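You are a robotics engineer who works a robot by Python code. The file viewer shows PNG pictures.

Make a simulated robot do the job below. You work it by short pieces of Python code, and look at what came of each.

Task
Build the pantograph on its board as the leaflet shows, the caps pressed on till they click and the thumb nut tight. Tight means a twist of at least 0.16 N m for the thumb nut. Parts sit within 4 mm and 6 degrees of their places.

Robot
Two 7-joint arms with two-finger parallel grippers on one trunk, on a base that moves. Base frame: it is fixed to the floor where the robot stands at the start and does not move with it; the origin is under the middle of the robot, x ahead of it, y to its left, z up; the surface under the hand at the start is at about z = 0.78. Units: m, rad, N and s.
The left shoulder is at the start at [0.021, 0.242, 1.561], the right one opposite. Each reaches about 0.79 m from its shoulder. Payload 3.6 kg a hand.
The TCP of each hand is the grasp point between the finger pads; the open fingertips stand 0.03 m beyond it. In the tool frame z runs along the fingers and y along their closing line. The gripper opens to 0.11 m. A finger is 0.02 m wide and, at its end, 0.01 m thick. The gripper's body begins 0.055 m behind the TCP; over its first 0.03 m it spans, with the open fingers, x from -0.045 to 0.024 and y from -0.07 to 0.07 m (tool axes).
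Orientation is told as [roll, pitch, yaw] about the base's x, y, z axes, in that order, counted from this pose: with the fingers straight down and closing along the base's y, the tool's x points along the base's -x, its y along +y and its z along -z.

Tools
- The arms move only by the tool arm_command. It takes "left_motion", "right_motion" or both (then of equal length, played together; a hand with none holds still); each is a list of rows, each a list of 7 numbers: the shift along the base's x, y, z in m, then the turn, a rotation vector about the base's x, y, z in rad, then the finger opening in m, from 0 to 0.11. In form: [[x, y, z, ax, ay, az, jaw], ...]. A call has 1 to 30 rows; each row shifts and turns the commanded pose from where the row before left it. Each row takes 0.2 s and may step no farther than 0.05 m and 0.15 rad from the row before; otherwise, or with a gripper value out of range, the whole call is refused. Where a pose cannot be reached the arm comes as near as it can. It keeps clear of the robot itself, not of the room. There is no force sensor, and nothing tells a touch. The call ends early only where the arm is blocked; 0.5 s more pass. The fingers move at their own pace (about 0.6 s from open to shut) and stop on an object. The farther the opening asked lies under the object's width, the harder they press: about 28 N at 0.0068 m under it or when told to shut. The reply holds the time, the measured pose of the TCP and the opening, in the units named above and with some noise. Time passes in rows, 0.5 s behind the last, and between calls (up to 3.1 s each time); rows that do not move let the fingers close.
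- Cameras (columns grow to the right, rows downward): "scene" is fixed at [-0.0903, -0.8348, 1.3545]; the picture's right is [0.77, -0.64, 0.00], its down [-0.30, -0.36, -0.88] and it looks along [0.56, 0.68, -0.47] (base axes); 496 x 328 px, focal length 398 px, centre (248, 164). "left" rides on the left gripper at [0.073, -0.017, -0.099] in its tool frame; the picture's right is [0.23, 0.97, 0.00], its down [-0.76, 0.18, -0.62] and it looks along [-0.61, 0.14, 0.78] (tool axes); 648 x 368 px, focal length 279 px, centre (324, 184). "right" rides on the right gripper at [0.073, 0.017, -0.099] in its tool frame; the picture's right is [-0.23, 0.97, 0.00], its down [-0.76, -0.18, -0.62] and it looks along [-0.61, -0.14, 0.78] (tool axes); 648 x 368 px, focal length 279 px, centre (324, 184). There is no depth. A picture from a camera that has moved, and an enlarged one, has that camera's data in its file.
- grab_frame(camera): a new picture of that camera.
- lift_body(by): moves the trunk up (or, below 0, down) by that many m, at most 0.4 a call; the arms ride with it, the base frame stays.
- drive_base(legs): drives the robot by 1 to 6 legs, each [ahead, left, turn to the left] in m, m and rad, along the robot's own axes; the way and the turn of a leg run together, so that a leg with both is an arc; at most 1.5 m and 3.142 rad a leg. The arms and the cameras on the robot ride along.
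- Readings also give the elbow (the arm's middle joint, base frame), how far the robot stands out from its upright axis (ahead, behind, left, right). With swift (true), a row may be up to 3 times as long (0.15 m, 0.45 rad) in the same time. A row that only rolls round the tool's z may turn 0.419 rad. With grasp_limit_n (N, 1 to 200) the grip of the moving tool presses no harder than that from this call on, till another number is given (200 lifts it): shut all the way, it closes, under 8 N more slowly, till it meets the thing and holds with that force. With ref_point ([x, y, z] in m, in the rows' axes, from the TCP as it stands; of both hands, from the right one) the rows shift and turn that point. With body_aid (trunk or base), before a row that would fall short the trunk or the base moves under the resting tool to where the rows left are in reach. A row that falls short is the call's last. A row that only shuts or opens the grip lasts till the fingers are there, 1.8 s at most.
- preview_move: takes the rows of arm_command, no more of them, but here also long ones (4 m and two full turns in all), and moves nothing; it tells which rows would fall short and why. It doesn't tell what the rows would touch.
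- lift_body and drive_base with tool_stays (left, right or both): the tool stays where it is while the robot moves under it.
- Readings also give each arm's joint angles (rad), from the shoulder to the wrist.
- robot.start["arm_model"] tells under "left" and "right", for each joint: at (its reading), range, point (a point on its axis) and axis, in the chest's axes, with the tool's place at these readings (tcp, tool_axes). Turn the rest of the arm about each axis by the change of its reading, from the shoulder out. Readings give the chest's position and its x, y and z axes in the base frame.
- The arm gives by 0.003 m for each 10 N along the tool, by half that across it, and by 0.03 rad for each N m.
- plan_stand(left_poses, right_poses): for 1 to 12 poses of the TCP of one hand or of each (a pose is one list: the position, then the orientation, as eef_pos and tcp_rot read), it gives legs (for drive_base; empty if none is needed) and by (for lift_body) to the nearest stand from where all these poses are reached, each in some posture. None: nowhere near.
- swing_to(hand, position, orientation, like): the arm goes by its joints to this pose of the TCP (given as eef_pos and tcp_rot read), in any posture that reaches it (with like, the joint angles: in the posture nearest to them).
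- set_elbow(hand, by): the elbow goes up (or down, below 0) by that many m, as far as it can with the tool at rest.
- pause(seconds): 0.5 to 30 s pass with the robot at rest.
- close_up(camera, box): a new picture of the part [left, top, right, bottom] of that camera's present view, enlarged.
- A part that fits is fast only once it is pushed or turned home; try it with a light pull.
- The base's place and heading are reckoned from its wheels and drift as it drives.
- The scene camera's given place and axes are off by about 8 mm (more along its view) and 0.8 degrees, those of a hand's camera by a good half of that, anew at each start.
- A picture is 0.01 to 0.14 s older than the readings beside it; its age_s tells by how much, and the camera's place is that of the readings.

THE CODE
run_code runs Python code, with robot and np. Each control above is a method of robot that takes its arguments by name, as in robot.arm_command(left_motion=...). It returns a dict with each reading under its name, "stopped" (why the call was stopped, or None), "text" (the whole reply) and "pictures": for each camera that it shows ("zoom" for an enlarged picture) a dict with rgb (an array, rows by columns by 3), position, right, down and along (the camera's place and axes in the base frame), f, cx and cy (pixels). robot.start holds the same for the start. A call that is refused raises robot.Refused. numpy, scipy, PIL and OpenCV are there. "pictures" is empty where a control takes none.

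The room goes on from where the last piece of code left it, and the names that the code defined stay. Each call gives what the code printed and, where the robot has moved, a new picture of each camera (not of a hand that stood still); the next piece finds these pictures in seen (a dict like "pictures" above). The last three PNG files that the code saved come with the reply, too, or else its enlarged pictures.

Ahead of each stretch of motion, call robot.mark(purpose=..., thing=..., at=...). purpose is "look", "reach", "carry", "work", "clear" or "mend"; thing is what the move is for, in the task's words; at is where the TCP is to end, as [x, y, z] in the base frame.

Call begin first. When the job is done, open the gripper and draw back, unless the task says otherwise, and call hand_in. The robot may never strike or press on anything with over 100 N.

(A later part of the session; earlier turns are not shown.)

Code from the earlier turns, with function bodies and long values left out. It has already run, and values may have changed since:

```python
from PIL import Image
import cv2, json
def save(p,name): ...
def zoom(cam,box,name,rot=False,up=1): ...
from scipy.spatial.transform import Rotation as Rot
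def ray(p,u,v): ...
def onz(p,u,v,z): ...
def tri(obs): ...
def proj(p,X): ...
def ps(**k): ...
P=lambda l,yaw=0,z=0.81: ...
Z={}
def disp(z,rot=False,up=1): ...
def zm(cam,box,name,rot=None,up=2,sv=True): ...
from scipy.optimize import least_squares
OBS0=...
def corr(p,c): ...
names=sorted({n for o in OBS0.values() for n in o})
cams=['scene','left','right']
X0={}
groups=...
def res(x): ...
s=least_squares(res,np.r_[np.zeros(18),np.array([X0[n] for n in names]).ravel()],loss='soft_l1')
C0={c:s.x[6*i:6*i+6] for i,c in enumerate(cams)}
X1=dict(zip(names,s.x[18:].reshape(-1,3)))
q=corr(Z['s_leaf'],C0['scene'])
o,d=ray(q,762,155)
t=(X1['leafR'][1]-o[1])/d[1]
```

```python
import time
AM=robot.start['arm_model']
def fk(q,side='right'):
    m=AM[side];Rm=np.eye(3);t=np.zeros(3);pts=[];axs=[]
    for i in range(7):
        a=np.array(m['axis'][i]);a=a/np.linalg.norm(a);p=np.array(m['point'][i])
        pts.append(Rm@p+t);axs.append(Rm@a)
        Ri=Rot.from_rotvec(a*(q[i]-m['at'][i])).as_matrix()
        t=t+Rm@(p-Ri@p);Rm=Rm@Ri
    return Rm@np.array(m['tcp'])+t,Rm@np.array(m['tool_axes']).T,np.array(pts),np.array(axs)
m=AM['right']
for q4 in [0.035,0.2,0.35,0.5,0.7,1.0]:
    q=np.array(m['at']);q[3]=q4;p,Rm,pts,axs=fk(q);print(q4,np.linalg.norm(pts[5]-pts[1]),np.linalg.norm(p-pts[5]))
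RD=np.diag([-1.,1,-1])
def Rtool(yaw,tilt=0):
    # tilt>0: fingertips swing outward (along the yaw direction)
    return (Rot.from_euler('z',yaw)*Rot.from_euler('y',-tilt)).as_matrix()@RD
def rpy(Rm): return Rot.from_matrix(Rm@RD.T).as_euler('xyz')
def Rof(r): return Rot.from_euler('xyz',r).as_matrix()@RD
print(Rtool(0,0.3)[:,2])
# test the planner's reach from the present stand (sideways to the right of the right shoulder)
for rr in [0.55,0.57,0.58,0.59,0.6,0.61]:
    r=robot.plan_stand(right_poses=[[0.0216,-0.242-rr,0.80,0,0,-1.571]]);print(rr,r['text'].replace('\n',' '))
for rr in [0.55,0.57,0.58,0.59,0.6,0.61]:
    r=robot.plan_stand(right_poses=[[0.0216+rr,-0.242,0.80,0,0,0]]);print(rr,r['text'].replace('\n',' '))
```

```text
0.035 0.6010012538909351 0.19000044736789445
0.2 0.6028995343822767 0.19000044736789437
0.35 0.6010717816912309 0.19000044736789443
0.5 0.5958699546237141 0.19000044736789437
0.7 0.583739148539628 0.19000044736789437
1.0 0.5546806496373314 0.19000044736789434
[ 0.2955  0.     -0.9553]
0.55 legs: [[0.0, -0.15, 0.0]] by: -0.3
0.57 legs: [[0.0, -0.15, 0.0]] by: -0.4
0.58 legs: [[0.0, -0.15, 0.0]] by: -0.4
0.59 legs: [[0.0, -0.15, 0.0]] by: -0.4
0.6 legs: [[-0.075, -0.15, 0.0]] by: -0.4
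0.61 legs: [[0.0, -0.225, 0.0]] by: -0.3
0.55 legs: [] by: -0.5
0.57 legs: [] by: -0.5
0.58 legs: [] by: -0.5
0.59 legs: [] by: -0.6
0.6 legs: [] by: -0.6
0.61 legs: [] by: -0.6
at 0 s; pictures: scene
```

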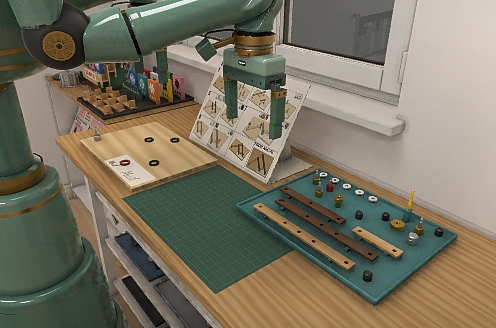

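```python
for rr in [0.62,0.64,0.66,0.68,0.70,0.73]:
    r=robot.plan_stand(right_poses=[[0.0216+rr,-0.242,0.80,0,0,0]]);print(rr,r['text'].replace('\n',' '))
for az in [-0.5,-1.0,-1.3,-1.57,-1.9]:
  for z in [0.8,1.0]:
    for rr in [0.45,0.55]:
        r=robot.plan_stand(right_poses=[[0.0216+rr*np.cos(az),-0.242+rr*np.sin(az),z,0,0,az]]);print(az,z,rr,r['text'].replace('\n',' '))
r=robot.preview_move(right_motion=[[0.39,0.0,-0.31,0,0,0,0.05]]);print(r['text'])
r=robot.preview_move(right_motion=[[0.25,0.05,-0.31,0,0,0,0.05]]);print(r['text'])
r=robot.preview_move(right_motion=[[0.0,0.05,-0.1,0,0,0,0.05]]);print(r)
```

```text
0.62 legs: [] by: -0.6
0.64 legs: [[0.0, 0.0, 0.262]] by: -0.5
0.66 legs: [[0.0, 0.0, 0.524]] by: -0.5
0.68 legs: [[0.0, 0.0, 0.524]] by: -0.5
0.7 legs: [[0.0, -0.075, 0.0], [0.0, 0.0, 0.524]] by: -0.5
0.73 legs: [[0.0, -0.15, 0.0], [0.0, 0.0, 1.047]] by: -0.5
-0.5 0.8 0.45 legs: [] by: -0.4
-0.5 0.8 0.55 legs: [] by: -0.5
-0.5 1.0 0.45 legs: [] by: -0.2
-0.5 1.0 0.55 legs: [] by: -0.5
-1.0 0.8 0.45 legs: [] by: -0.4
-1.0 0.8 0.55 legs: [[0.0, -0.075, 0.0]] by: -0.4
-1.0 1.0 0.45 legs: [] by: -0.2
-1.0 1.0 0.55 legs: [[0.0, -0.075, 0.0]] by: -0.3
-1.3 0.8 0.45 legs: [] by: -0.4
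-1.3 0.8 0.55 legs: [[0.0, -0.15, 0.0]] by: -0.3
-1.3 1.0 0.45 legs: [] by: -0.2
-1.3 1.0 0.55 legs: [[0.0, -0.075, 0.0]] by: -0.3
-1.57 0.8 0.45 legs: [] by: -0.4
-1.57 0.8 0.55 legs: [[0.0, -0.15, 0.0]] by: -0.3
-1.57 1.0 0.45 legs: [] by: -0.2
-1.57 1.0 0.55 legs: [[0.0, -0.15, 0.0]] by: -0.1
-1.9 0.8 0.45 legs: [[0.0, -0.075, 0.0]] by: -0.3
-1.9 0.8 0.55 legs: [[-0.075, -0.15, 0.0]] by: -0.3
-1.9 1.0 0.45 legs: [[0.0, -0.075, 0.0]] by: -0.1
-1.9 1.0 0.55 legs: [[-0.075, -0.15, 0.0]] by: -0.1
right hand would fall short: row 1 (row 1: the arm is stretched; short by 0.322 m and 0.0 rad; the last pose is in reach with the trunk moved by -0.6 m; with body_aid the robot looks for a place from which the rows are in reach)
right hand would fall short: row 1 (row 1: the arm is stretched; short by 0.218 m and 0.0 rad; the last pose is in reach with the trunk moved by -0.4 m; with body_aid the robot looks for a place from which the rows are in reach)
{'stopped': None, 'text': 'every row is in reach', 'every row is in reach': '', 'pictures': {}}
at 0 s; pictures: scene
```

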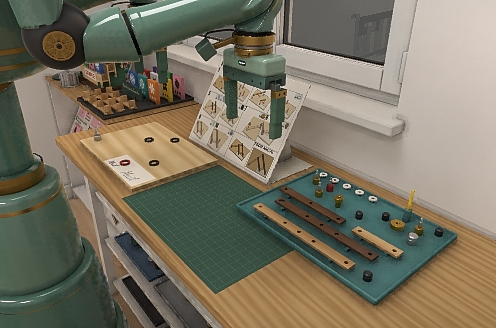

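```python
import re
p0=np.array(robot.start['right_eef_pos'])
def pv(t,yaw=0):
    r=robot.preview_move(right_motion=[list(np.array(t)-p0)+[0,0,yaw,0.05]]);tx=r['text']
    mm=re.search(r'the last pose(.*?)(; with body|\)$)',tx); return mm.group(1) if mm else tx
for x in [0.5,0.55,0.58,0.6,0.62,0.65,0.68,0.71,0.74,0.77,0.8,0.83,0.86]:
    print(x,pv([x,-0.242,0.80]))
for x in [0.55,0.6,0.65,0.7,0.75,0.8]:
    print(x,'z1.0',pv([x,-0.242,1.0]))
for y in [0.5,0.54,0.56,0.58,0.6]:
    print('side',y,pv([0.05,-0.242-y,0.80],-1.2))
```

```text
0.5  is in reach with the trunk moved by -0.25 m
0.55  is in reach with the trunk moved by -0.35 m
0.58  is in reach with the trunk moved by -0.35 m
0.6  is in reach with the trunk moved by -0.4 m
0.62  is in reach with the trunk moved by -0.45 m
0.65  is in reach with the trunk moved by -0.5 m
0.68  is in reach with the trunk moved by -0.55 m
0.71  is in reach with the trunk moved by -0.6 m
0.74  is in reach with the trunk moved by -0.65 m
0.77  is in reach with the trunk moved by -0.6 m
0.8  from here; it does with the base 0.3 m ahead and 0.0 to the left and the trunk moved by -0.3
0.83  from here; it does with the base 0.3 m ahead and 0.0 to the left and the trunk moved by -0.3
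0.86  from here; it does with the base 0.45 m ahead and 0.0 to the left and the trunk moved by -0.3
0.55 z1.0  is in reach with the trunk moved by -0.2 m
0.6 z1.0  is in reach with the trunk moved by -0.3 m
0.65 z1.0  is in reach with the trunk moved by -0.3 m
0.7 z1.0  is in reach with the trunk moved by -0.5 m
0.75 z1.0  from here; it does with the base 0.2 m ahead and 0.0 to the left and the trunk moved by -0.3
0.8 z1.0  from here; it does with the base 0.2 m ahead and 0.0 to the left and the trunk moved by -0.3
side 0.5  is in reach with the trunk moved by -0.35 m
side 0.54  is in reach with the trunk moved by -0.3 m
side 0.56  is in reach with the trunk moved by -0.35 m
side 0.58  is in reach with the trunk moved by -0.4 m
side 0.6  from here; it does with the base -0.141 m ahead and -0.141 to the left and the trunk moved by -0.3
at 0 s; pictures: scene
```

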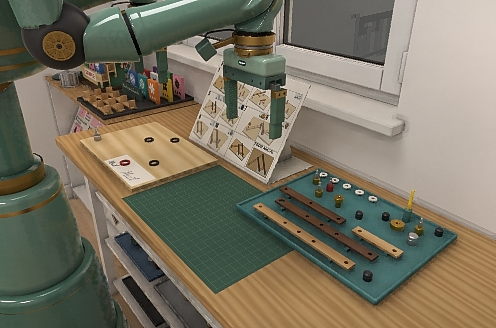

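```python
rs=[robot.grab_frame(camera='right') for i in range(8)]
print(rs[0]['text']); print(rs[0].keys())
for r in rs: print(r['pictures']['right']['position'],r['pictures']['right']['along'],r['pictures']['right']['right'])
a=zm('right',[170,130,278,191],'fR1_110'); b=zm('right',[410,85,518,146],'fR2_110')
print(a['f'],a['position'])
```

```text
taken
dict_keys(['stopped', 'text', 'taken', 'pictures'])
[ 0.28   -0.2972  1.2092] [ 0.608  -0.141  -0.7813] [0.2263 0.9741 0.0001]
[ 0.28   -0.2972  1.2092] [ 0.608  -0.141  -0.7813] [0.2263 0.9741 0.0001]
[ 0.28   -0.2972  1.2092] [ 0.608  -0.141  -0.7813] [0.2263 0.9741 0.0001]
[ 0.28   -0.2972  1.2092] [ 0.608  -0.141  -0.7813] [0.2263 0.9741 0.0001]
[ 0.28   -0.2972  1.2092] [ 0.608  -0.141  -0.7813] [0.2263 0.9741 0.0001]
[ 0.28   -0.2972  1.2092] [ 0.608  -0.141  -0.7813] [0.2263 0.9741 0.0001]
[ 0.28   -0.2972  1.2092] [ 0.608  -0.141  -0.7813] [0.2263 0.9741 0.0001]
[ 0.28   -0.2972  1.2092] [ 0.608  -0.141  -0.7813] [0.2263 0.9741 0.0001]
3348.8 [ 0.28   -0.2972  1.2092]
at 0 s; pictures: fR1_110.png, fR2_110.png
```

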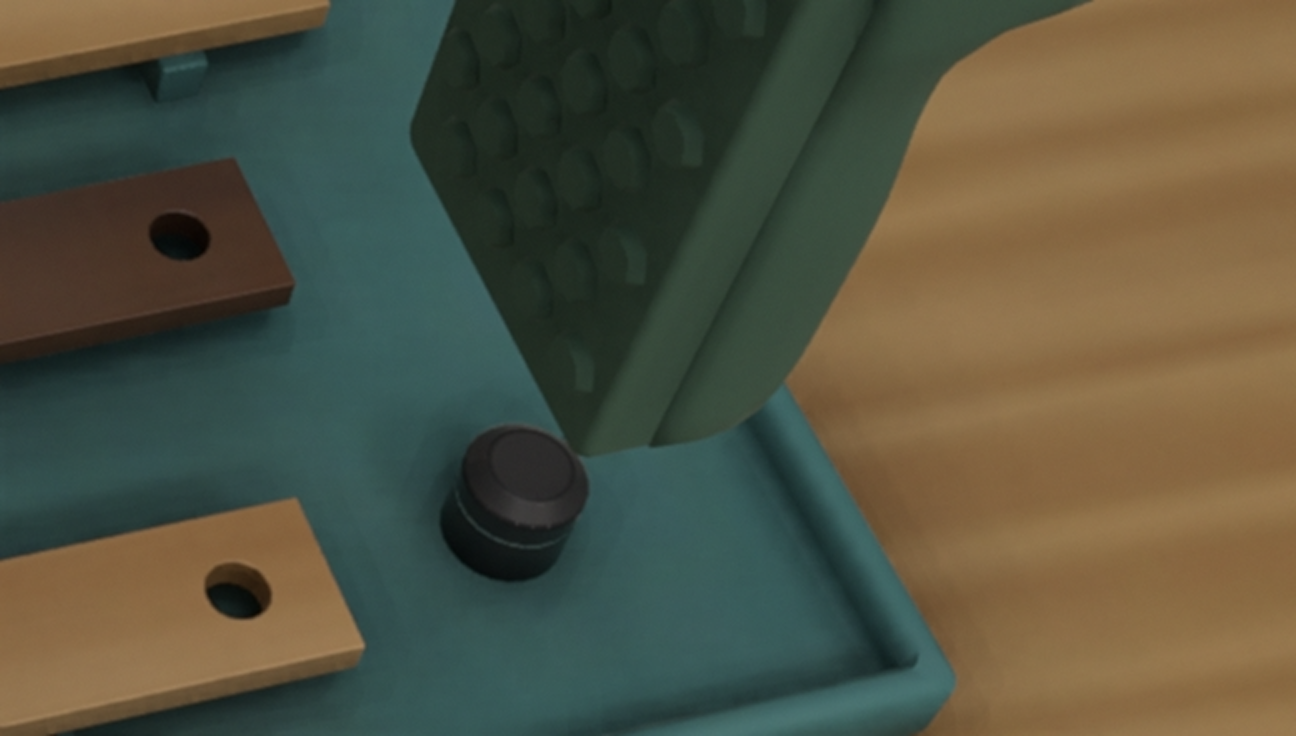

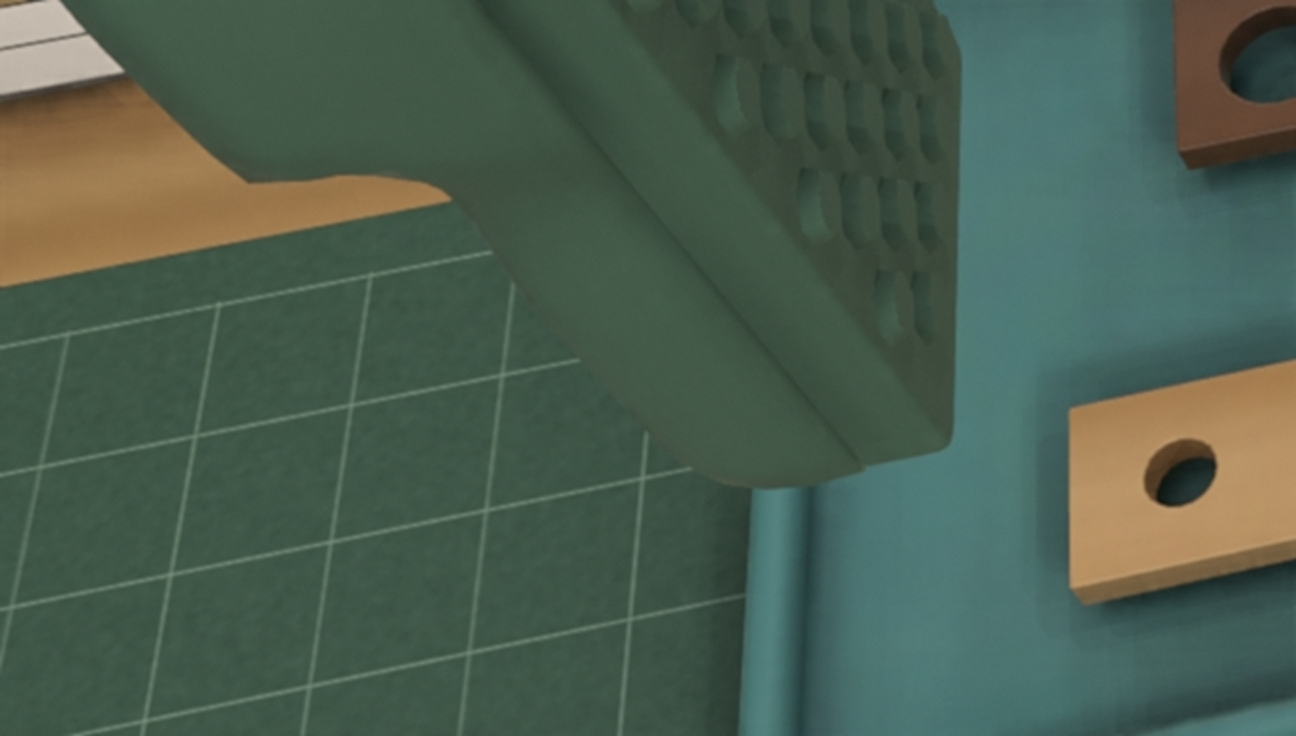

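```python
def ik(pt,Rt,q0,side='right',it=100,wnull=0.0,elb=None):
    m=AM[side];lo,hi=np.array(m['range']).T;q=np.array(q0,float)
    for k in range(it):
        p,Rm,pts,axs=fk(q,side)
        e=np.r_[pt-p,0.3*Rot.from_matrix(Rt@Rm.T).as_rotvec()]
        if np.linalg.norm(e)<1e-5: break
        J=np.vstack([np.cross(axs,p-pts).T,0.3*axs.T])
        free=np.ones(7,bool)
        for _ in range(3):
            Jf=J*free; dq=Jf.T@np.linalg.solve(Jf@Jf.T+1e-4*np.eye(6),e)
            bad=((q+dq>hi-0.03)&(dq>0)&(q>hi-0.035))|((q+dq<lo+0.03)&(dq<0)&(q<lo+0.035))
            if not bad.any(): break
            free&=~bad
        n=np.abs(dq).max()
        if n>0.2: dq*=0.2/n
        q=np.clip(q+dq,lo+0.03,hi-0.03)
    return q,np.linalg.norm(e),pts
def chest_of(bx,by,h,lift):
    return np.array([bx+0.002*np.cos(h),by+0.002*np.sin(h),1.5614+lift]),Rot.from_euler('z',h).as_matrix()
def path_check(stand,poses,q0,side='right',n=8,verbose=True):
    c,Rc=chest_of(*stand);q=np.array(q0);prev=None
    for name,x,y,z,yaw in poses:
        cur=np.array([x,y,z,np.radians(yaw)])
        for s in (np.linspace(0,1,n+1)[1:] if prev is not None else [1]):
            w=cur if prev is None else prev+(cur-prev)*s
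            q,e,pts=ik(Rc.T@(w[:3]-c),Rc.T@Rtool(w[3]),q,side)
        prev=cur
        if verbose: print(f'{name:8s} e={e:.4f} d={np.linalg.norm(pts[5]-pts[1]):.3f} q={np.round(q,2)} elbow={np.round(Rc@pts[3]+c,2)}')
    return q
q0=np.array(AM['right']['at'])
T=[('start',0.436,-0.012,0.94,65),('mid',0.58,-0.33,0.92,10),('pin3',0.7156,-0.5013,0.815,-30),('cap4',0.748,-0.533,0.81,-30),('pencil',0.75,-0.451,0.86,-20),('weight',0.671,-0.51,0.81,-30),('cap1',0.498,-0.516,0.81,-45),('LS',0.6,-0.465,0.815,-90),('DL',0.549,-0.349,0.815,-90),('W1',0.748,-0.181,0.81,0),('mid',0.55,-0.1,0.92,20),('C',0.397,0.196,0.825,60),('R',0.328,0.254,0.825,60),('P',0.328,0.14,0.84,60)]
B=[('start',0.5,0.1,0.94,65),('B',0.534,0.308,0.825,50),('A',0.466,0.366,0.825,60),('piv',0.329,0.481,0.84,80),('LL',0.432,0.395,0.83,-40),('LS',0.362,0.225,0.83,-40),('DL',0.43,0.224,0.84,39),('mid',0.55,-0.1,0.92,0),('W1',0.748,-0.181,0.81,0),('W5',0.748,-0.352,0.81,0),('cap3',0.706,-0.419,0.81,-30),('nut',0.693,-0.459,0.81,-30),('LS',0.6,-0.465,0.815,-90),('cap1',0.498,-0.516,0.81,-45),('LL',0.488,-0.335,0.815,-90)]
for h in [55,65,75]:
    hr=np.radians(h);sy=0.0216*np.sin(hr)-0.2416*np.cos(hr)
    print('heading',h,'T');path_check((0,-0.27-sy,hr,-0.42),T,q0)
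    print('heading',h,'B');path_check((0,-0.08-sy,hr,-0.42),B,q0)
```

```text
1.05]
pencil   e=0.0000 d=0.577 q=[0.18 1.07 0.84 0.79 2.81 2.23 2.56] elbow=[ 0.47 -0.4   1.02]
weight   e=0.0000 d=0.538 q=[-0.21  0.82  1.22  1.13  2.76  2.31  2.6 ] elbow=[ 0.4  -0.44  0.95]
cap1     e=0.0000 d=0.404 q=[-0.58  0.34  1.42  1.87  2.73  2.65  2.72] elbow=[ 0.23 -0.47  0.9 ]
LS       e=0.0000 d=0.457 q=[0.38 0.46 1.54 1.62 1.46 2.83 2.66] elbow=[ 0.4  -0.28  0.9 ]
DL       e=0.0000 d=0.374 q=[0.61 0.1  1.48 2.   1.19 2.82 2.58] elbow=[ 0.36 -0.16  0.89]
W1       e=0.0000 d=0.563 q=[0.83 0.45 0.89 0.92 1.95 2.19 2.34] elbow=[ 0.46 -0.18  0.97]
mid      e=0.0000 d=0.381 q=[ 1.04 -0.34  1.09  1.97  0.83  2.68  1.2 ] elbow=[ 0.3  -0.01  1.  ]
C        e=0.0000 d=0.518 q=[ 0.69 -0.31  0.06  1.27  1.81  2.57  2.06] elbow=[ 0.26 -0.04  0.93]
R        e=0.0000 d=0.552 q=[ 0.79 -0.37 -0.11  1.02  2.07  2.37  2.46] elbow=[ 0.25 -0.02  0.96]
P        e=0.0000 d=0.441 q=[ 0.69  0.22 -0.71  1.7   2.53  2.83  2.63] elbow=[ 0.37 -0.12  0.92]
heading 55 B
start    e=0.0540 d=0.335 q=[ 0.23  0.86 -0.02  2.16  2.83  2.83  2.18] elbow=[ 0.45 -0.15  0.95]
B        e=0.0000 d=0.521 q=[ 0.75  0.3  -0.3   1.25  2.62  2.48  2.45] elbow=[0.41 0.06 0.94]
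A        e=0.0000 d=0.530 q=[ 0.81  0.15 -0.4   1.19  2.61  2.45  2.44] elbow=[0.38 0.1  0.95]
piv      e=0.0000 d=0.584 q=[ 1.03 -0.27 -0.43  0.69  2.63  2.15  2.45] elbow=[0.29 0.2  1.01]
LL       e=0.1010 d=0.499 q=[ 0.8  -0.37  0.46  1.38  1.29  2.83  2.97] elbow=[0.26 0.17 0.95]
LS       e=0.0694 d=0.364 q=[ 0.22 -0.37  0.23  2.04  1.4   2.83  2.97] elbow=[0.18 0.06 0.86]
DL       e=0.0300 d=0.400 q=[ 0.4  -0.37  0.33  1.89  1.33  2.83  1.66] elbow=[0.21 0.1  0.88]
mid      e=0.0000 d=0.342 q=[1.05 0.04 1.35 2.13 0.74 2.75 0.88] elbow=[0.4  0.12 0.99]
W1       e=0.0000 d=0.565 q=[0.66 0.7  1.17 0.91 1.99 2.19 2.01] elbow=[ 0.47 -0.09  0.97]
W5       e=0.0198 d=0.602 q=[0.21 1.18 1.03 0.32 2.83 1.79 2.15] elbow=[ 0.48 -0.22  1.08]
cap3     e=0.0133 d=0.602 q=[-0.07  1.19  1.4   0.32  2.83  1.79  2.54] elbow=[ 0.46 -0.25  1.08]
nut      e=0.0288 d=0.603 q=[0.31 1.27 2.44 0.32 1.52 1.64 2.35] elbow=[ 0.45 -0.27  1.07]
LS       e=0.0000 d=0.565 q=[0.41 1.05 2.19 0.91 1.58 1.97 2.91] elbow=[ 0.46 -0.21  1.01]
cap1     e=0.0000 d=0.541 q=[0.24 1.05 2.51 1.11 1.52 1.99 1.8 ] elbow=[ 0.45 -0.23  1.  ]
LL       e=0.0000 d=0.401 q=[0.79 0.56 2.01 1.88 1.37 2.25 2.34] elbow=[ 0.46 -0.05  0.96]
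heading 65 T
start    e=0.0561 d=0.324 q=[ 0.36  0.82 -0.23  2.2   2.83  2.83  2.54] elbow=[ 0.47 -0.27  0.95]
mid      e=0.0360 d=0.355 q=[-0.64  0.65  1.19  2.08  2.83  2.83  2.38] elbow=[ 0.36 -0.48  0.95]
pin3     e=0.0000 d=0.557 q=[-0.21  0.86  1.47  0.98  2.61  2.28  2.54] elbow=[ 0.44 -0.41  0.96]
cap4     e=0.0000 d=0.600 q=[-0.11  1.14  1.59  0.4   2.64  1.87  2.62] elbow=[ 0.49 -0.41  1.04]
pencil   e=0.0000 d=0.560 q=[-0.14  0.98  1.29  0.95  2.63  2.38  2.44] elbow=[ 0.47 -0.4   0.99]
weight   e=0.0000 d=0.523 q=[-0.32  0.7   1.51  1.23  2.59  2.44  2.47] elbow=[ 0.4  -0.43  0.93]
cap1     e=0.0000 d=0.392 q=[-0.58  0.19  1.61  1.92  2.58  2.78  2.56] elbow=[ 0.24 -0.46  0.89]
LS       e=0.0218 d=0.448 q=[-0.03  0.43  1.62  1.66  1.89  2.83  2.97] elbow=[ 0.37 -0.35  0.87]
DL       e=0.0000 d=0.358 q=[0.61 0.17 1.66 2.07 1.17 2.82 2.53] elbow=[ 0.37 -0.15  0.89]
W1       e=0.0000 d=0.546 q=[0.71 0.51 1.05 1.07 1.9  2.3  2.25] elbow=[ 0.46 -0.18  0.95]
mid      e=0.0000 d=0.365 q=[ 1.06 -0.24  1.18  2.04  0.82  2.66  1.19] elbow=[ 0.3 -0.   1. ]
C        e=0.0000 d=0.512 q=[ 0.7  -0.22  0.16  1.31  1.77  2.61  2.05] elbow=[ 0.26 -0.04  0.93]
R        e=0.0000 d=0.548 q=[ 0.82 -0.36  0.15  1.05  1.9   2.35  2.41] elbow=[ 0.23 -0.01  0.96]
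P        e=0.0227 d=0.443 q=[ 0.45 -0.37  0.09  1.69  1.43  2.83  1.81] elbow=[ 0.19 -0.08  0.89]
heading 65 B
start    e=0.0571 d=0.318 q=[-0.01  0.87  0.24  2.23  2.83  2.83  2.24] elbow=[ 0.46 -0.16  0.95]
B        e=0.0000 d=0.510 q=[ 0.68  0.42 -0.2   1.32  2.63  2.52  2.49] elbow=[0.42 0.05 0.94]
A        e=0.0000 d=0.521 q=[ 0.76  0.27 -0.32  1.25  2.61  2.48  2.47] elbow=[0.39 0.1  0.94]
piv      e=0.0000 d=0.581 q=[ 1.03 -0.14 -0.36  0.74  2.62  2.18  2.47] elbow=[0.3  0.19 1.01]
LL       e=0.0916 d=0.487 q=[ 0.85 -0.37  0.64  1.46  1.15  2.83  2.97] elbow=[0.24 0.18 0.96]
LS       e=0.0687 d=0.367 q=[ 0.31 -0.37  0.41  2.03  1.34  2.83  2.97] elbow=[0.18 0.07 0.87]
DL       e=0.0252 d=0.392 q=[ 0.47 -0.37  0.52  1.92  1.25  2.83  1.62] elbow=[0.2  0.1  0.89]
mid      e=0.0000 d=0.324 q=[1.05 0.16 1.46 2.2  0.73 2.73 0.84] elbow=[0.41 0.13 0.99]
W1       e=0.0000 d=0.548 q=[0.47 0.73 1.38 1.05 1.95 2.31 1.92] elbow=[ 0.48 -0.08  0.95]
W5       e=0.0006 d=0.603 q=[-0.    1.25  2.06  0.19  2.16  1.71  2.09] elbow=[ 0.5  -0.22  1.07]
cap3     e=0.0000 d=0.603 q=[-0.38  1.21  2.37  0.22  2.23  1.73  2.47] elbow=[ 0.48 -0.25  1.06]
nut      e=0.0138 d=0.602 q=[-0.61  1.21  2.54  0.12  2.28  1.66  2.46] elbow=[ 0.47 -0.26  1.05]
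LS       e=0.0000 d=0.553 q=[-0.19  0.85  2.25  1.02  1.96  2.3   2.89] elbow=[ 0.43 -0.23  0.96]
cap1     e=0.0000 d=0.532 q=[-0.45  0.61  2.32  1.17  2.15  2.47  1.93] elbow=[ 0.35 -0.27  0.93]
LL       e=0.0284 d=0.395 q=[-0.37  0.16  1.78  1.91  2.26  2.83  2.97] elbow=[ 0.25 -0.22  0.86]
heading 75 T
start    e=0.0574 d=0.317 q=[ 0.18  0.86 -0.01  2.23  2.83  2.83  2.57] elbow=[ 0.48 -0.27  0.95]
mid      e=0.0385 d=0.344 q=[-0.74  0.51  1.35  2.12  2.83  2.83  2.39] elbow=[ 0.37 -0.48  0.95]
pin3     e=0.0000 d=0.547 q=[-0.42  0.76  1.71  1.06  2.62  2.33  2.53] elbow=[ 0.44 -0.42  0.95]
cap4     e=0.0000 d=0.590 q=[-0.43  0.98  1.89  0.6   2.63  2.01  2.57] elbow=[ 0.49 -0.41  1.01]
pencil   e=0.0000 d=0.550 q=[-0.42  0.89  1.58  1.04  2.64  2.44  2.43] elbow=[ 0.47 -0.41  0.98]
weight   e=0.0000 d=0.514 q=[-0.48  0.6   1.71  1.29  2.61  2.46  2.47] elbow=[ 0.4  -0.43  0.93]
cap1     e=0.0000 d=0.384 q=[-0.61  0.06  1.76  1.96  2.61  2.77  2.57] elbow=[ 0.24 -0.46  0.89]
LS       e=0.0258 d=0.440 q=[-0.11  0.38  1.82  1.7   1.9   2.83  2.97] elbow=[ 0.37 -0.34  0.87]
DL       e=0.0000 d=0.348 q=[0.59 0.24 1.82 2.11 1.16 2.82 2.5 ] elbow=[ 0.38 -0.14  0.89]
W1       e=0.0000 d=0.536 q=[0.6  0.58 1.21 1.15 1.86 2.36 2.2 ] elbow=[ 0.46 -0.18  0.94]
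mid      e=0.0000 d=0.356 q=[ 1.08 -0.12  1.27  2.08  0.82  2.64  1.2 ] elbow=[0.3 0.  1. ]
C        e=0.0000 d=0.508 q=[ 0.72 -0.17  0.34  1.33  1.71  2.59  2.03] elbow=[ 0.26 -0.04  0.93]
R        e=0.0000 d=0.546 q=[ 0.85 -0.27  0.31  1.07  1.85  2.34  2.4 ] elbow=[ 0.23 -0.01  0.96]
P        e=0.0148 d=0.440 q=[ 0.53 -0.37  0.31  1.7   1.33  2.83  1.75] elbow=[ 0.18 -0.08  0.9 ]
heading 75 B
start    e=0.0588 d=0.308 q=[-0.22  0.85  0.49  2.27  2.83  2.83  2.27] elbow=[ 0.47 -0.16  0.94]
B        e=0.0000 d=0.504 q=[ 0.59  0.53 -0.07  1.36  2.64  2.54  2.51] elbow=[0.43 0.05 0.93]
A        e=0.0000 d=0.516 q=[ 0.71  0.39 -0.2   1.28  2.61  2.5   2.49] elbow=[0.4  0.09 0.94]
piv      e=0.0000 d=0.579 q=[ 1.02 -0.   -0.28  0.76  2.61  2.2   2.48] elbow=[0.3  0.19 1.  ]
LL       e=0.0899 d=0.475 q=[ 0.89 -0.32  0.78  1.52  1.08  2.83  2.97] elbow=[0.23 0.18 0.97]
LS       e=0.0591 d=0.371 q=[ 0.42 -0.37  0.61  2.01  1.26  2.83  2.97] elbow=[0.18 0.08 0.88]
DL       e=0.0124 d=0.383 q=[ 0.58 -0.37  0.74  1.96  1.13  2.83  1.54] elbow=[0.19 0.12 0.9 ]
mid      e=0.0000 d=0.313 q=[1.05 0.3  1.56 2.25 0.76 2.66 0.86] elbow=[0.42 0.13 1.  ]
W1       e=0.0000 d=0.538 q=[0.29 0.76 1.6  1.13 1.92 2.37 1.87] elbow=[ 0.48 -0.08  0.94]
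W5       e=0.0000 d=0.594 q=[-0.21  1.09  2.29  0.53  2.09  1.93  1.91] elbow=[ 0.5  -0.2   1.02]
cap3     e=0.0000 d=0.594 q=[-0.45  1.04  2.54  0.53  2.12  1.93  2.3 ] elbow=[ 0.48 -0.23  1.02]
nut      e=0.0047 d=0.603 q=[-0.92  1.04  2.54  0.15  2.65  1.69  2.46] elbow=[ 0.47 -0.27  1.06]
LS       e=0.1027 d=0.602 q=[-1.12  0.89  2.54  0.06  2.83  1.91  2.97] elbow=[ 0.44 -0.32  1.08]
cap1     e=0.0678 d=0.602 q=[-1.12  0.77  2.54  0.06  2.83  1.73  2.41] elbow=[ 0.41 -0.33  1.07]
LL       e=0.2016 d=0.602 q=[-1.12  0.83  2.54  0.06  2.83  2.07  2.97] elbow=[ 0.42 -0.32  1.08]
at 0 s; pictures: none, as the robot has not moved
```

```python
def unit(v): return np.array(v,float)/np.linalg.norm(v)
def rotm(a,t):
    K=np.array([[0,-a[2],a[1]],[a[2],0,-a[0]],[-a[1],a[0],0]]);return np.eye(3)+np.sin(t)*K+(1-np.cos(t))*K@K
def sp1(a,p,q):
    pp=p-a*(a@p);qq=q-a*(a@q);return np.arctan2(a@np.cross(pp,qq),pp@qq)
def three(a1,a2,a3,Rm):
    # R = r(a1,t1) r(a2,t2) r(a3,t3)
    p=a3;q=Rm@a3;c=a1@a2
    al=(c*(a2@p)-a1@q)/(c*c-1);be=(c*(a1@q)-a2@p)/(c*c-1);cr=np.cross(a1,a2)
    g2=(1-al*al-be*be-2*al*be*c)/(cr@cr)
    if g2<0: return []
    out=[]
    for s in(1,-1):
        z=al*a1+be*a2+s*np.sqrt(g2)*cr
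        t2=sp1(a2,p,z);t1=sp1(a1,z,q)
        R3=(rotm(a1,t1)@rotm(a2,t2)).T@Rm;v=unit(np.cross(a3,[0.3,0.5,0.7]))
        out.append(np.array([t1,t2,sp1(a3,v,R3@v)]))
    return out
wrap=lambda a:(a+np.pi)%(2*np.pi)-np.pi
class Arm:
    def __init__(s,side):
        m=AM[side];s.a=[unit(a) for a in m['axis']];s.p=np.array(m['point']);s.at=np.array(m['at']);s.lo,s.hi=np.array(m['range']).T
        s.S=s.p[1];s.W=s.p[5];s.E=s.p[3];s.R0=np.array(m['tool_axes']).T
        s.q4=np.linspace(0.2,2.51,200);s.d=np.array([np.linalg.norm(s.E+rotm(s.a[3],q-s.at[3])@(s.W-s.E)-s.S) for q in s.q4])
    def all(s,pt,Rt,psis=np.radians(np.arange(-180,180,10))):
        W=pt-0.19*Rt[:,2];D=np.linalg.norm(W-s.S);out=[]
        if D>s.d[0] or D<s.d[-1]: return out
        q4=np.interp(D,s.d[::-1],s.q4[::-1]);R4=rotm(s.a[3],q4-s.at[3])
        u0=unit(s.E+R4@(s.W-s.E)-s.S);v0=unit((s.E-s.S)-u0*(u0@(s.E-s.S)));F0=np.array([u0,v0,np.cross(u0,v0)]).T
        u=unit(W-s.S);dn=unit(np.array([0,0,-1.])+u*u[2])
        for ps_ in psis:
            v=rotm(u,ps_)@dn;Rs=np.array([u,v,np.cross(u,v)]).T@F0.T
            el=s.S+Rs@(s.E-s.S)
            ws=three(s.a[4],s.a[5],s.a[6],(Rs@R4).T@Rt@s.R0.T)
            if not ws: continue
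            for t in three(s.a[0],s.a[1],s.a[2],Rs):
                for w in ws:
                    q=np.r_[wrap(t+s.at[:3]),q4,wrap(w+s.at[4:])]
                    mg=np.minimum(q-s.lo,s.hi-q);mg[3]=min(mg[3]+0.0,9)
                    if mg.min()>0: out.append((ps_,q,el,mg.min()))
        return out
AR={'right':Arm('right'),'left':Arm('left')}
def rate(stand,x,y,z,yaw,side='right',br=1):
    c,Rc=chest_of(*stand)
    sol=[(p,q,Rc@e+c,mg) for p,q,e,mg in AR[side].all(Rc.T@(np.array([x,y,z])-c),Rc.T@Rtool(np.radians(yaw))) if q[5]*br>0 and q[1]<1.57]
    if not sol: return 'none'
    b=max(sol,key=lambda s:s[3])
    return f"psi {np.degrees(min(s[0] for s in sol)):.0f}..{np.degrees(max(s[0] for s in sol)):.0f} n={len(sol)} best {np.degrees(b[0]):.0f} mg={b[3]:.2f} q={np.round(b[1],2)} el={np.round(b[2],2)}"
T=[('start',0.436,-0.012,0.94,65),('mid',0.58,-0.33,0.92,10),('pin3',0.7156,-0.5013,0.815,0),('cap4',0.748,-0.533,0.81,0),('pencil',0.75,-0.451,0.86,0),('weight',0.671,-0.51,0.81,0),('cap1',0.498,-0.516,0.81,0),('LS',0.6,-0.465,0.815,90),('DL',0.549,-0.349,0.815,90),('W1',0.748,-0.181,0.81,0),('mid',0.55,-0.1,0.92,50),('C',0.397,0.196,0.825,90),('R',0.328,0.254,0.825,90),('P',0.328,0.14,0.84,90),('Phi',0.328,0.14,0.93,90)]
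B=[('B',0.534,0.308,0.825,90),('A',0.466,0.366,0.825,90),('piv',0.329,0.481,0.84,90),('C',0.397,0.196,0.825,90),('Chi',0.397,0.196,0.89,90),('R',0.328,0.254,0.825,90),('LL',0.432,0.395,0.83,140),('LS',0.362,0.225,0.83,140),('DL',0.43,0.224,0.84,219),('mid',0.55,-0.05,0.90,50),('W1',0.748,-0.181,0.81,0),('W5',0.748,-0.352,0.81,0),('cap3',0.706,-0.419,0.81,0),('nut',0.693,-0.459,0.81,0),('LS',0.6,-0.465,0.815,90),('cap1',0.498,-0.516,0.81,0),('LL',0.488,-0.335,0.815,90)]
for h,lf in [(70,-0.40)]:
    hr=np.radians(h);sy=0.0216*np.sin(hr)-0.2416*np.cos(hr)
    print('T')
    for n,*p in T: print(n,rate((0,-0.30-sy,hr,lf),*p))
    print('B')
    for n,*p in B: print(n,rate((0,-0.08-sy,hr,lf),*p))
```

```text
T
start psi -110..140 n=5 best -100 mg=0.30 q=[ 1.85  1.22 -2.    2.09 -2.07  1.64 -2.7 ] el=[ 0.55 -0.27  1.19]
mid psi -180..170 n=13 best 70 mg=0.42 q=[1.18 0.28 1.62 2.1  1.04 2.28 1.01] el=[ 0.44 -0.09  1.05]
pin3 psi -90..170 n=24 best 40 mg=0.66 q=[0.43 0.83 1.9  1.08 1.73 2.13 1.66] el=[ 0.49 -0.32  0.98]
cap4 psi -100..160 n=19 best 20 mg=0.62 q=[0.08 0.99 1.88 0.66 2.16 1.97 1.95] el=[ 0.5  -0.39  1.01]
pencil psi -180..170 n=25 best 60 mg=0.76 q=[0.85 0.9  1.8  1.05 1.45 2.03 1.71] el=[ 0.52 -0.27  1.04]
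weight psi -80..160 n=23 best 40 mg=0.62 q=[0.43 0.72 1.95 1.32 1.66 2.24 1.46] el=[ 0.47 -0.3   0.96]
cap1 psi -70..150 n=16 best 120 mg=0.53 q=[1.83 1.12 2.   1.99 1.46 1.08 0.94] el=[ 0.55 -0.29  1.18]
LS psi -80..160 n=18 best 140 mg=0.63 q=[ 2.17  1.05  1.93  1.75  1.13  0.77 -0.03] el=[ 0.54 -0.29  1.23]
DL psi -180..170 n=18 best 50 mg=0.43 q=[ 0.75  0.14  1.78  2.08  1.41  2.42 -0.31] el=[ 0.37 -0.13  0.93]
W1 psi -130..150 n=25 best 60 mg=0.70 q=[1.01 0.44 1.5  1.03 1.56 1.9  2.3 ] el=[ 0.46 -0.14  1.02]
mid psi -90..170 n=13 best 130 mg=0.31 q=[ 2.02 -0.09  2.18  1.99  1.03  1.06  1.54] el=[ 0.33 -0.03  1.28]
C psi -100..140 n=14 best -10 mg=0.43 q=[ 0.78  0.06 -0.17  1.1   2.43  2.37  2.04] el=[ 0.33 -0.08  0.96]
R psi -140..40 n=16 best -10 mg=0.26 q=[ 0.96 -0.09 -0.27  0.74  2.6   2.09  2.33] el=[ 0.29 -0.03  1.01]
P psi -140..20 n=8 best -30 mg=0.21 q=[ 0.65  0.26 -0.52  1.56  2.59  2.65  2.24] el=[ 0.37 -0.13  0.93]
Phi psi -140..-70 n=6 best -120 mg=0.10 q=[ 1.91  0.53 -2.2   1.64 -1.65  1.32 -2.9 ] el=[ 0.46 -0.09  1.24]
B
B psi -130..140 n=26 best -80 mg=0.38 q=[ 1.02  0.89 -1.16  1.31 -2.43  1.75  2.62] el=[0.51 0.02 1.06]
A psi -140..140 n=22 best -10 mg=0.38 q=[ 0.69  0.18 -0.05  1.23  2.35  2.48  1.8 ] el=[0.36 0.11 0.94]
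piv psi -140..140 n=17 best -10 mg=0.27 q=[ 1.01 -0.1  -0.26  0.7   2.6   2.1   2.32] el=[0.29 0.19 1.02]
C psi -120..-40 n=5 best -110 mg=0.22 q=[ 1.63  1.08 -2.17  2.09 -2.19  1.28 -2.78] el=[ 0.54 -0.01  1.16]
Chi psi -120..-50 n=5 best -110 mg=0.16 q=[ 1.92  1.11 -2.29  2.18 -2.06  1.37 -2.84] el=[ 0.54 -0.03  1.2 ]
R psi -130..-40 n=7 best -110 mg=0.40 q=[ 1.61  0.79 -2.12  1.99 -2.13  1.28 -2.6 ] el=[0.51 0.07 1.15]
LL psi -140..140 n=20 best -100 mg=0.80 q=[ 1.4   0.59 -1.77  1.16 -2.02  1.49  2.08] el=[0.47 0.12 1.11]
LS psi -120..-40 n=7 best -90 mg=0.43 q=[ 1.14  1.02 -1.54  2.06 -2.43  1.66  2.49] el=[ 0.53 -0.    1.08]
DL psi -120..-40 n=7 best -100 mg=0.56 q=[ 1.39  1.13 -1.79  1.95 -2.22  1.48  0.98] el=[ 0.54 -0.03  1.13]
mid psi -180..170 n=15 best 60 mg=0.31 q=[1.01 0.05 1.53 2.2  1.   2.52 0.34] el=[0.37 0.15 1.  ]
W1 psi -180..170 n=25 best 50 mg=0.83 q=[0.71 0.74 1.74 1.06 1.65 2.01 1.87] el=[ 0.5  -0.03  1.  ]
W5 none
cap3 psi -180..170 n=27 best -100 mg=0.18 q=[-0.96  1.12  0.8   0.21 -1.86  1.52  2.19] el=[ 0.48 -0.26  1.08]
nut none
LS psi -70..120 n=9 best 0 mg=0.37 q=[-0.43  0.7   2.19  1.01  2.32  2.28 -0.07] el=[ 0.4  -0.26  0.97]
cap1 psi -70..110 n=9 best 100 mg=0.37 q=[-0.62  1.36 -2.2   1.16  1.19  1.45  1.06] el=[ 0.49 -0.24  1.1 ]
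LL psi -70..140 n=15 best 120 mg=0.59 q=[ 1.93  1.23  1.88  1.92  1.4   1.08 -0.67] el=[ 0.55 -0.11  1.18]
at 0 s; pictures: none, as the robot has not moved
```

```python
c_now=np.array(robot.start['chest position'])
def hypo(stand,poses,side='right'):
    c,Rc=chest_of(*stand);h=stand[2]
    prev=np.r_[robot.start[side+'_eef_pos'],0.0];rows=[]
    for n,x,y,z,yaw in poses:
        cur=np.r_[Rc.T@(np.array([x,y,z])-c)+c_now,np.radians(yaw)-h]
        d=cur-prev;k=int(np.ceil(abs(d[3])/2.5)) or 1
        for i in range(k): rows.append([*(d[:3]/k),0,0,d[3]/k,0.04])
        prev=cur
    return robot.preview_move(**{side+'_motion':rows})['text']
def stand_of(ys,h,lf):
    hr=np.radians(h);return (0,ys-(0.0216*np.sin(hr)-0.2416*np.cos(hr)),hr,lf)
def trip(a,b,zt=0.875):
    return [('',a[0],a[1],zt,a[3]),('',*a),('',a[0],a[1],zt,a[3]),('',0.58,-0.17,zt,(2*a[3]+b[3])/3),('',0.55,0.05,zt,(a[3]+2*b[3])/3),('',b[0],b[1],zt,b[3]),('',*b),('',b[0],b[1],zt,b[3]),('',0.55,0.05,zt,(a[3]+2*b[3])/3),('',0.58,-0.17,zt,(2*a[3]+b[3])/3),('',a[0],a[1],zt,a[3])]
for h in [55,70]:
  for lf in [-0.35,-0.4]:
    print('--',h,lf)
    for ys,a,b in [(-0.33,(0.7156,-0.5013,0.815,0),(0.397,0.196,0.825,90)),(-0.28,(0.704,-0.243,0.815,0),(0.328,0.254,0.825,90)),(-0.12,(0.704,-0.192,0.815,0),(0.466,0.366,0.825,90)),(-0.12,(0.488,-0.335,0.815,90),(0.432,0.395,0.83,140)),(-0.2,(0.549,-0.349,0.815,90),(0.43,0.224,0.84,219))]:
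        print(ys,a[:2],b[:2],hypo(stand_of(ys,h,lf),trip(a,b))[:200])
```

```text
-- 55 -0.35
-0.33 (0.7156, -0.5013) (0.397, 0.196) every row is in reach
-0.28 (0.704, -0.243) (0.328, 0.254) every row is in reach
-0.12 (0.704, -0.192) (0.466, 0.366) every row is in reach
-0.12 (0.488, -0.335) (0.432, 0.395) every row is in reach
-0.2 (0.549, -0.349) (0.43, 0.224) every row is in reach
-- 55 -0.4
-0.33 (0.7156, -0.5013) (0.397, 0.196) every row is in reach
-0.28 (0.704, -0.243) (0.328, 0.254) every row is in reach
-0.12 (0.704, -0.192) (0.466, 0.366) every row is in reach
-0.12 (0.488, -0.335) (0.432, 0.395) every row is in reach
-0.2 (0.549, -0.349) (0.43, 0.224) every row is in reach
-- 70 -0.35
-0.33 (0.7156, -0.5013) (0.397, 0.196) every row is in reach
-0.28 (0.704, -0.243) (0.328, 0.254) every row is in reach
-0.12 (0.704, -0.192) (0.466, 0.366) every row is in reach
-0.12 (0.488, -0.335) (0.432, 0.395) every row is in reach
-0.2 (0.549, -0.349) (0.43, 0.224) every row is in reach
-- 70 -0.4
-0.33 (0.7156, -0.5013) (0.397, 0.196) every row is in reach
-0.28 (0.704, -0.243) (0.328, 0.254) every row is in reach
-0.12 (0.704, -0.192) (0.466, 0.366) every row is in reach
-0.12 (0.488, -0.335) (0.432, 0.395) every row is in reach
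-0.2 (0.549, -0.349) (0.43, 0.224) every row is in reach
at 0 s; pictures: scene
```

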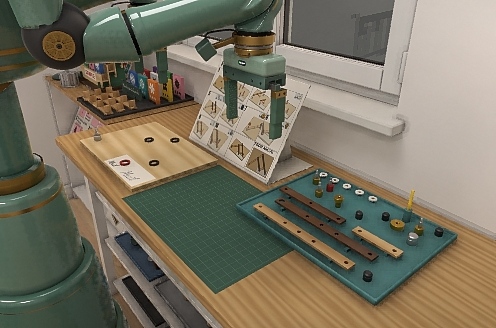

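```python
LOG=[]
def show(r):
    global ST
    ST=r;LOG.append({k:v for k,v in r.items() if k not in('pictures','text')})
    print('t',r.get('time'),'stopped',r['stopped'])
    for s in('left','right'):
        if s+'_eef_pos' in r: print(s,r[s+'_eef_pos'],r[s+'_tcp_rot'],r[s+'_finger_gap'],'q',r.get(s+'_joint angles'),'el',r.get(s+'_elbow'))
    print('base',r.get('robot x, y, heading'),'chest',r.get('chest position'))
robot.mark(purpose='reach',thing='brass pin',at=[0.716,-0.501,0.815])
r=robot.drive_base(legs=[[0,-0.26,0],[0,0,1.396]]);print(r['text']);show(r)
```

```text
time: 6.3
left_eef_pos: [0.0133, 0.092, 1.1283]
left_tcp_rot: [0.0, 0.002, 1.386]
left_finger_gap: 0.11
left_joint angles: [0.272, 0.033, -0.682, 1.663, 1.079, -2.349, 1.592]
left_elbow: [-0.2085, -0.0894, 1.2671]
right_eef_pos: [0.3741, 0.034, 1.1122]
right_tcp_rot: [-0.001, 0.002, 1.386]
right_finger_gap: 0.1102
right_joint angles: [0.099, -0.026, 0.258, 1.756, 2.222, 2.339, 2.004]
right_elbow: [0.2504, -0.223, 1.2555]
trunk travel left (down, up): [-0.674, 0.089]
robot x, y, heading: [-0.0035, -0.2594, 1.382]
stands out: [0.412, 0.318, 0.309, 0.385]
chest position: [-0.0023, -0.254, 1.5611]
chest axes: [[0.1845, 0.9828, -0.0023], [-0.9828, 0.1845, -0.0002], [0.0003, 0.0022, 1.0]]
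t 6.3 stopped None
left [0.0133, 0.092, 1.1283] [0.0, 0.002, 1.386] 0.11 q [0.272, 0.033, -0.682, 1.663, 1.079, -2.349, 1.592] el [-0.2085, -0.0894, 1.2671]
right [0.3741, 0.034, 1.1122] [-0.001, 0.002, 1.386] 0.1102 q [0.099, -0.026, 0.258, 1.756, 2.222, 2.339, 2.004] el [0.2504, -0.223, 1.2555]
base [-0.0035, -0.2594, 1.382] chest [-0.0023, -0.254, 1.5611]
at 6 s; pictures: scene, right, left
```

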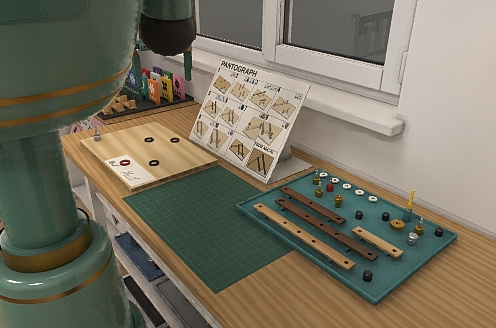

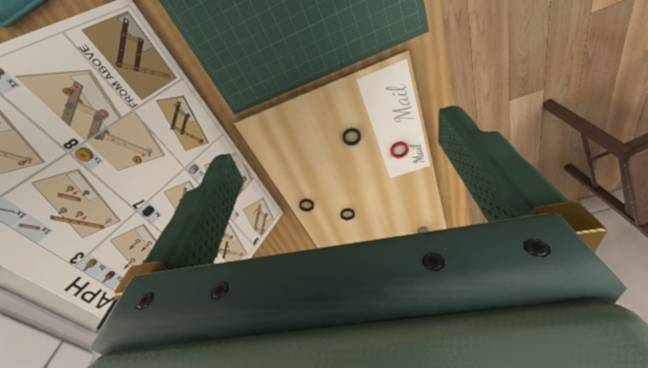

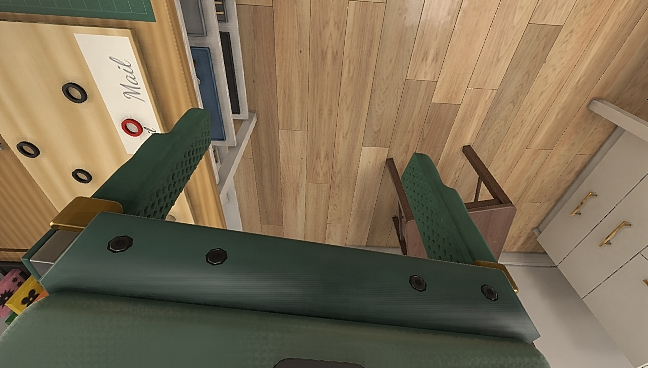

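```python
SEEN={}
SEEN['t6']={k:dict(v) for k,v in seen.items()}
zm('scene',[200,58,280,111],'a');zm('scene',[240,75,320,128],'b');zm('right',[0,130,200,310],'c')
for s in('left','right'):
    for nm,rr,pp in(('start',robot.start,robot.start['pictures']),('now',ST,seen)):
        Rt=Rof(rr[s+'_tcp_rot']);p=pp[s]
        print(s,nm,Rt.T@(np.array(p['position'])-rr[s+'_eef_pos']),Rt.T@p['right'],Rt.T@p['along'])
print(onz(seen['left'],467,147,0),onz(seen['left'],390,160,0),onz(seen['left'],515,207,0.45))
```

```text
left start [ 0.0754 -0.0173 -0.0978] [ 0.2285  0.9736 -0.0032] [-0.6041  0.1443  0.7838]
left now [ 0.0732 -0.0162 -0.0981] [0.2274 0.9738 0.0013] [-0.6084  0.1411  0.781 ]
right start [ 0.0753  0.0186 -0.0964] [-0.2263  0.9741 -0.0013] [-0.6088 -0.1402  0.7808]
right now [ 0.0725  0.0174 -0.0982] [-0.229   0.9735 -0.0011] [-0.6069 -0.1419  0.7821]
[-0.7417  0.7204  0.    ] [-0.3662  0.8164  0.    ] [-0.742  0.714  0.45 ]
at 6 s; pictures: a.png, b.png, c.png
```

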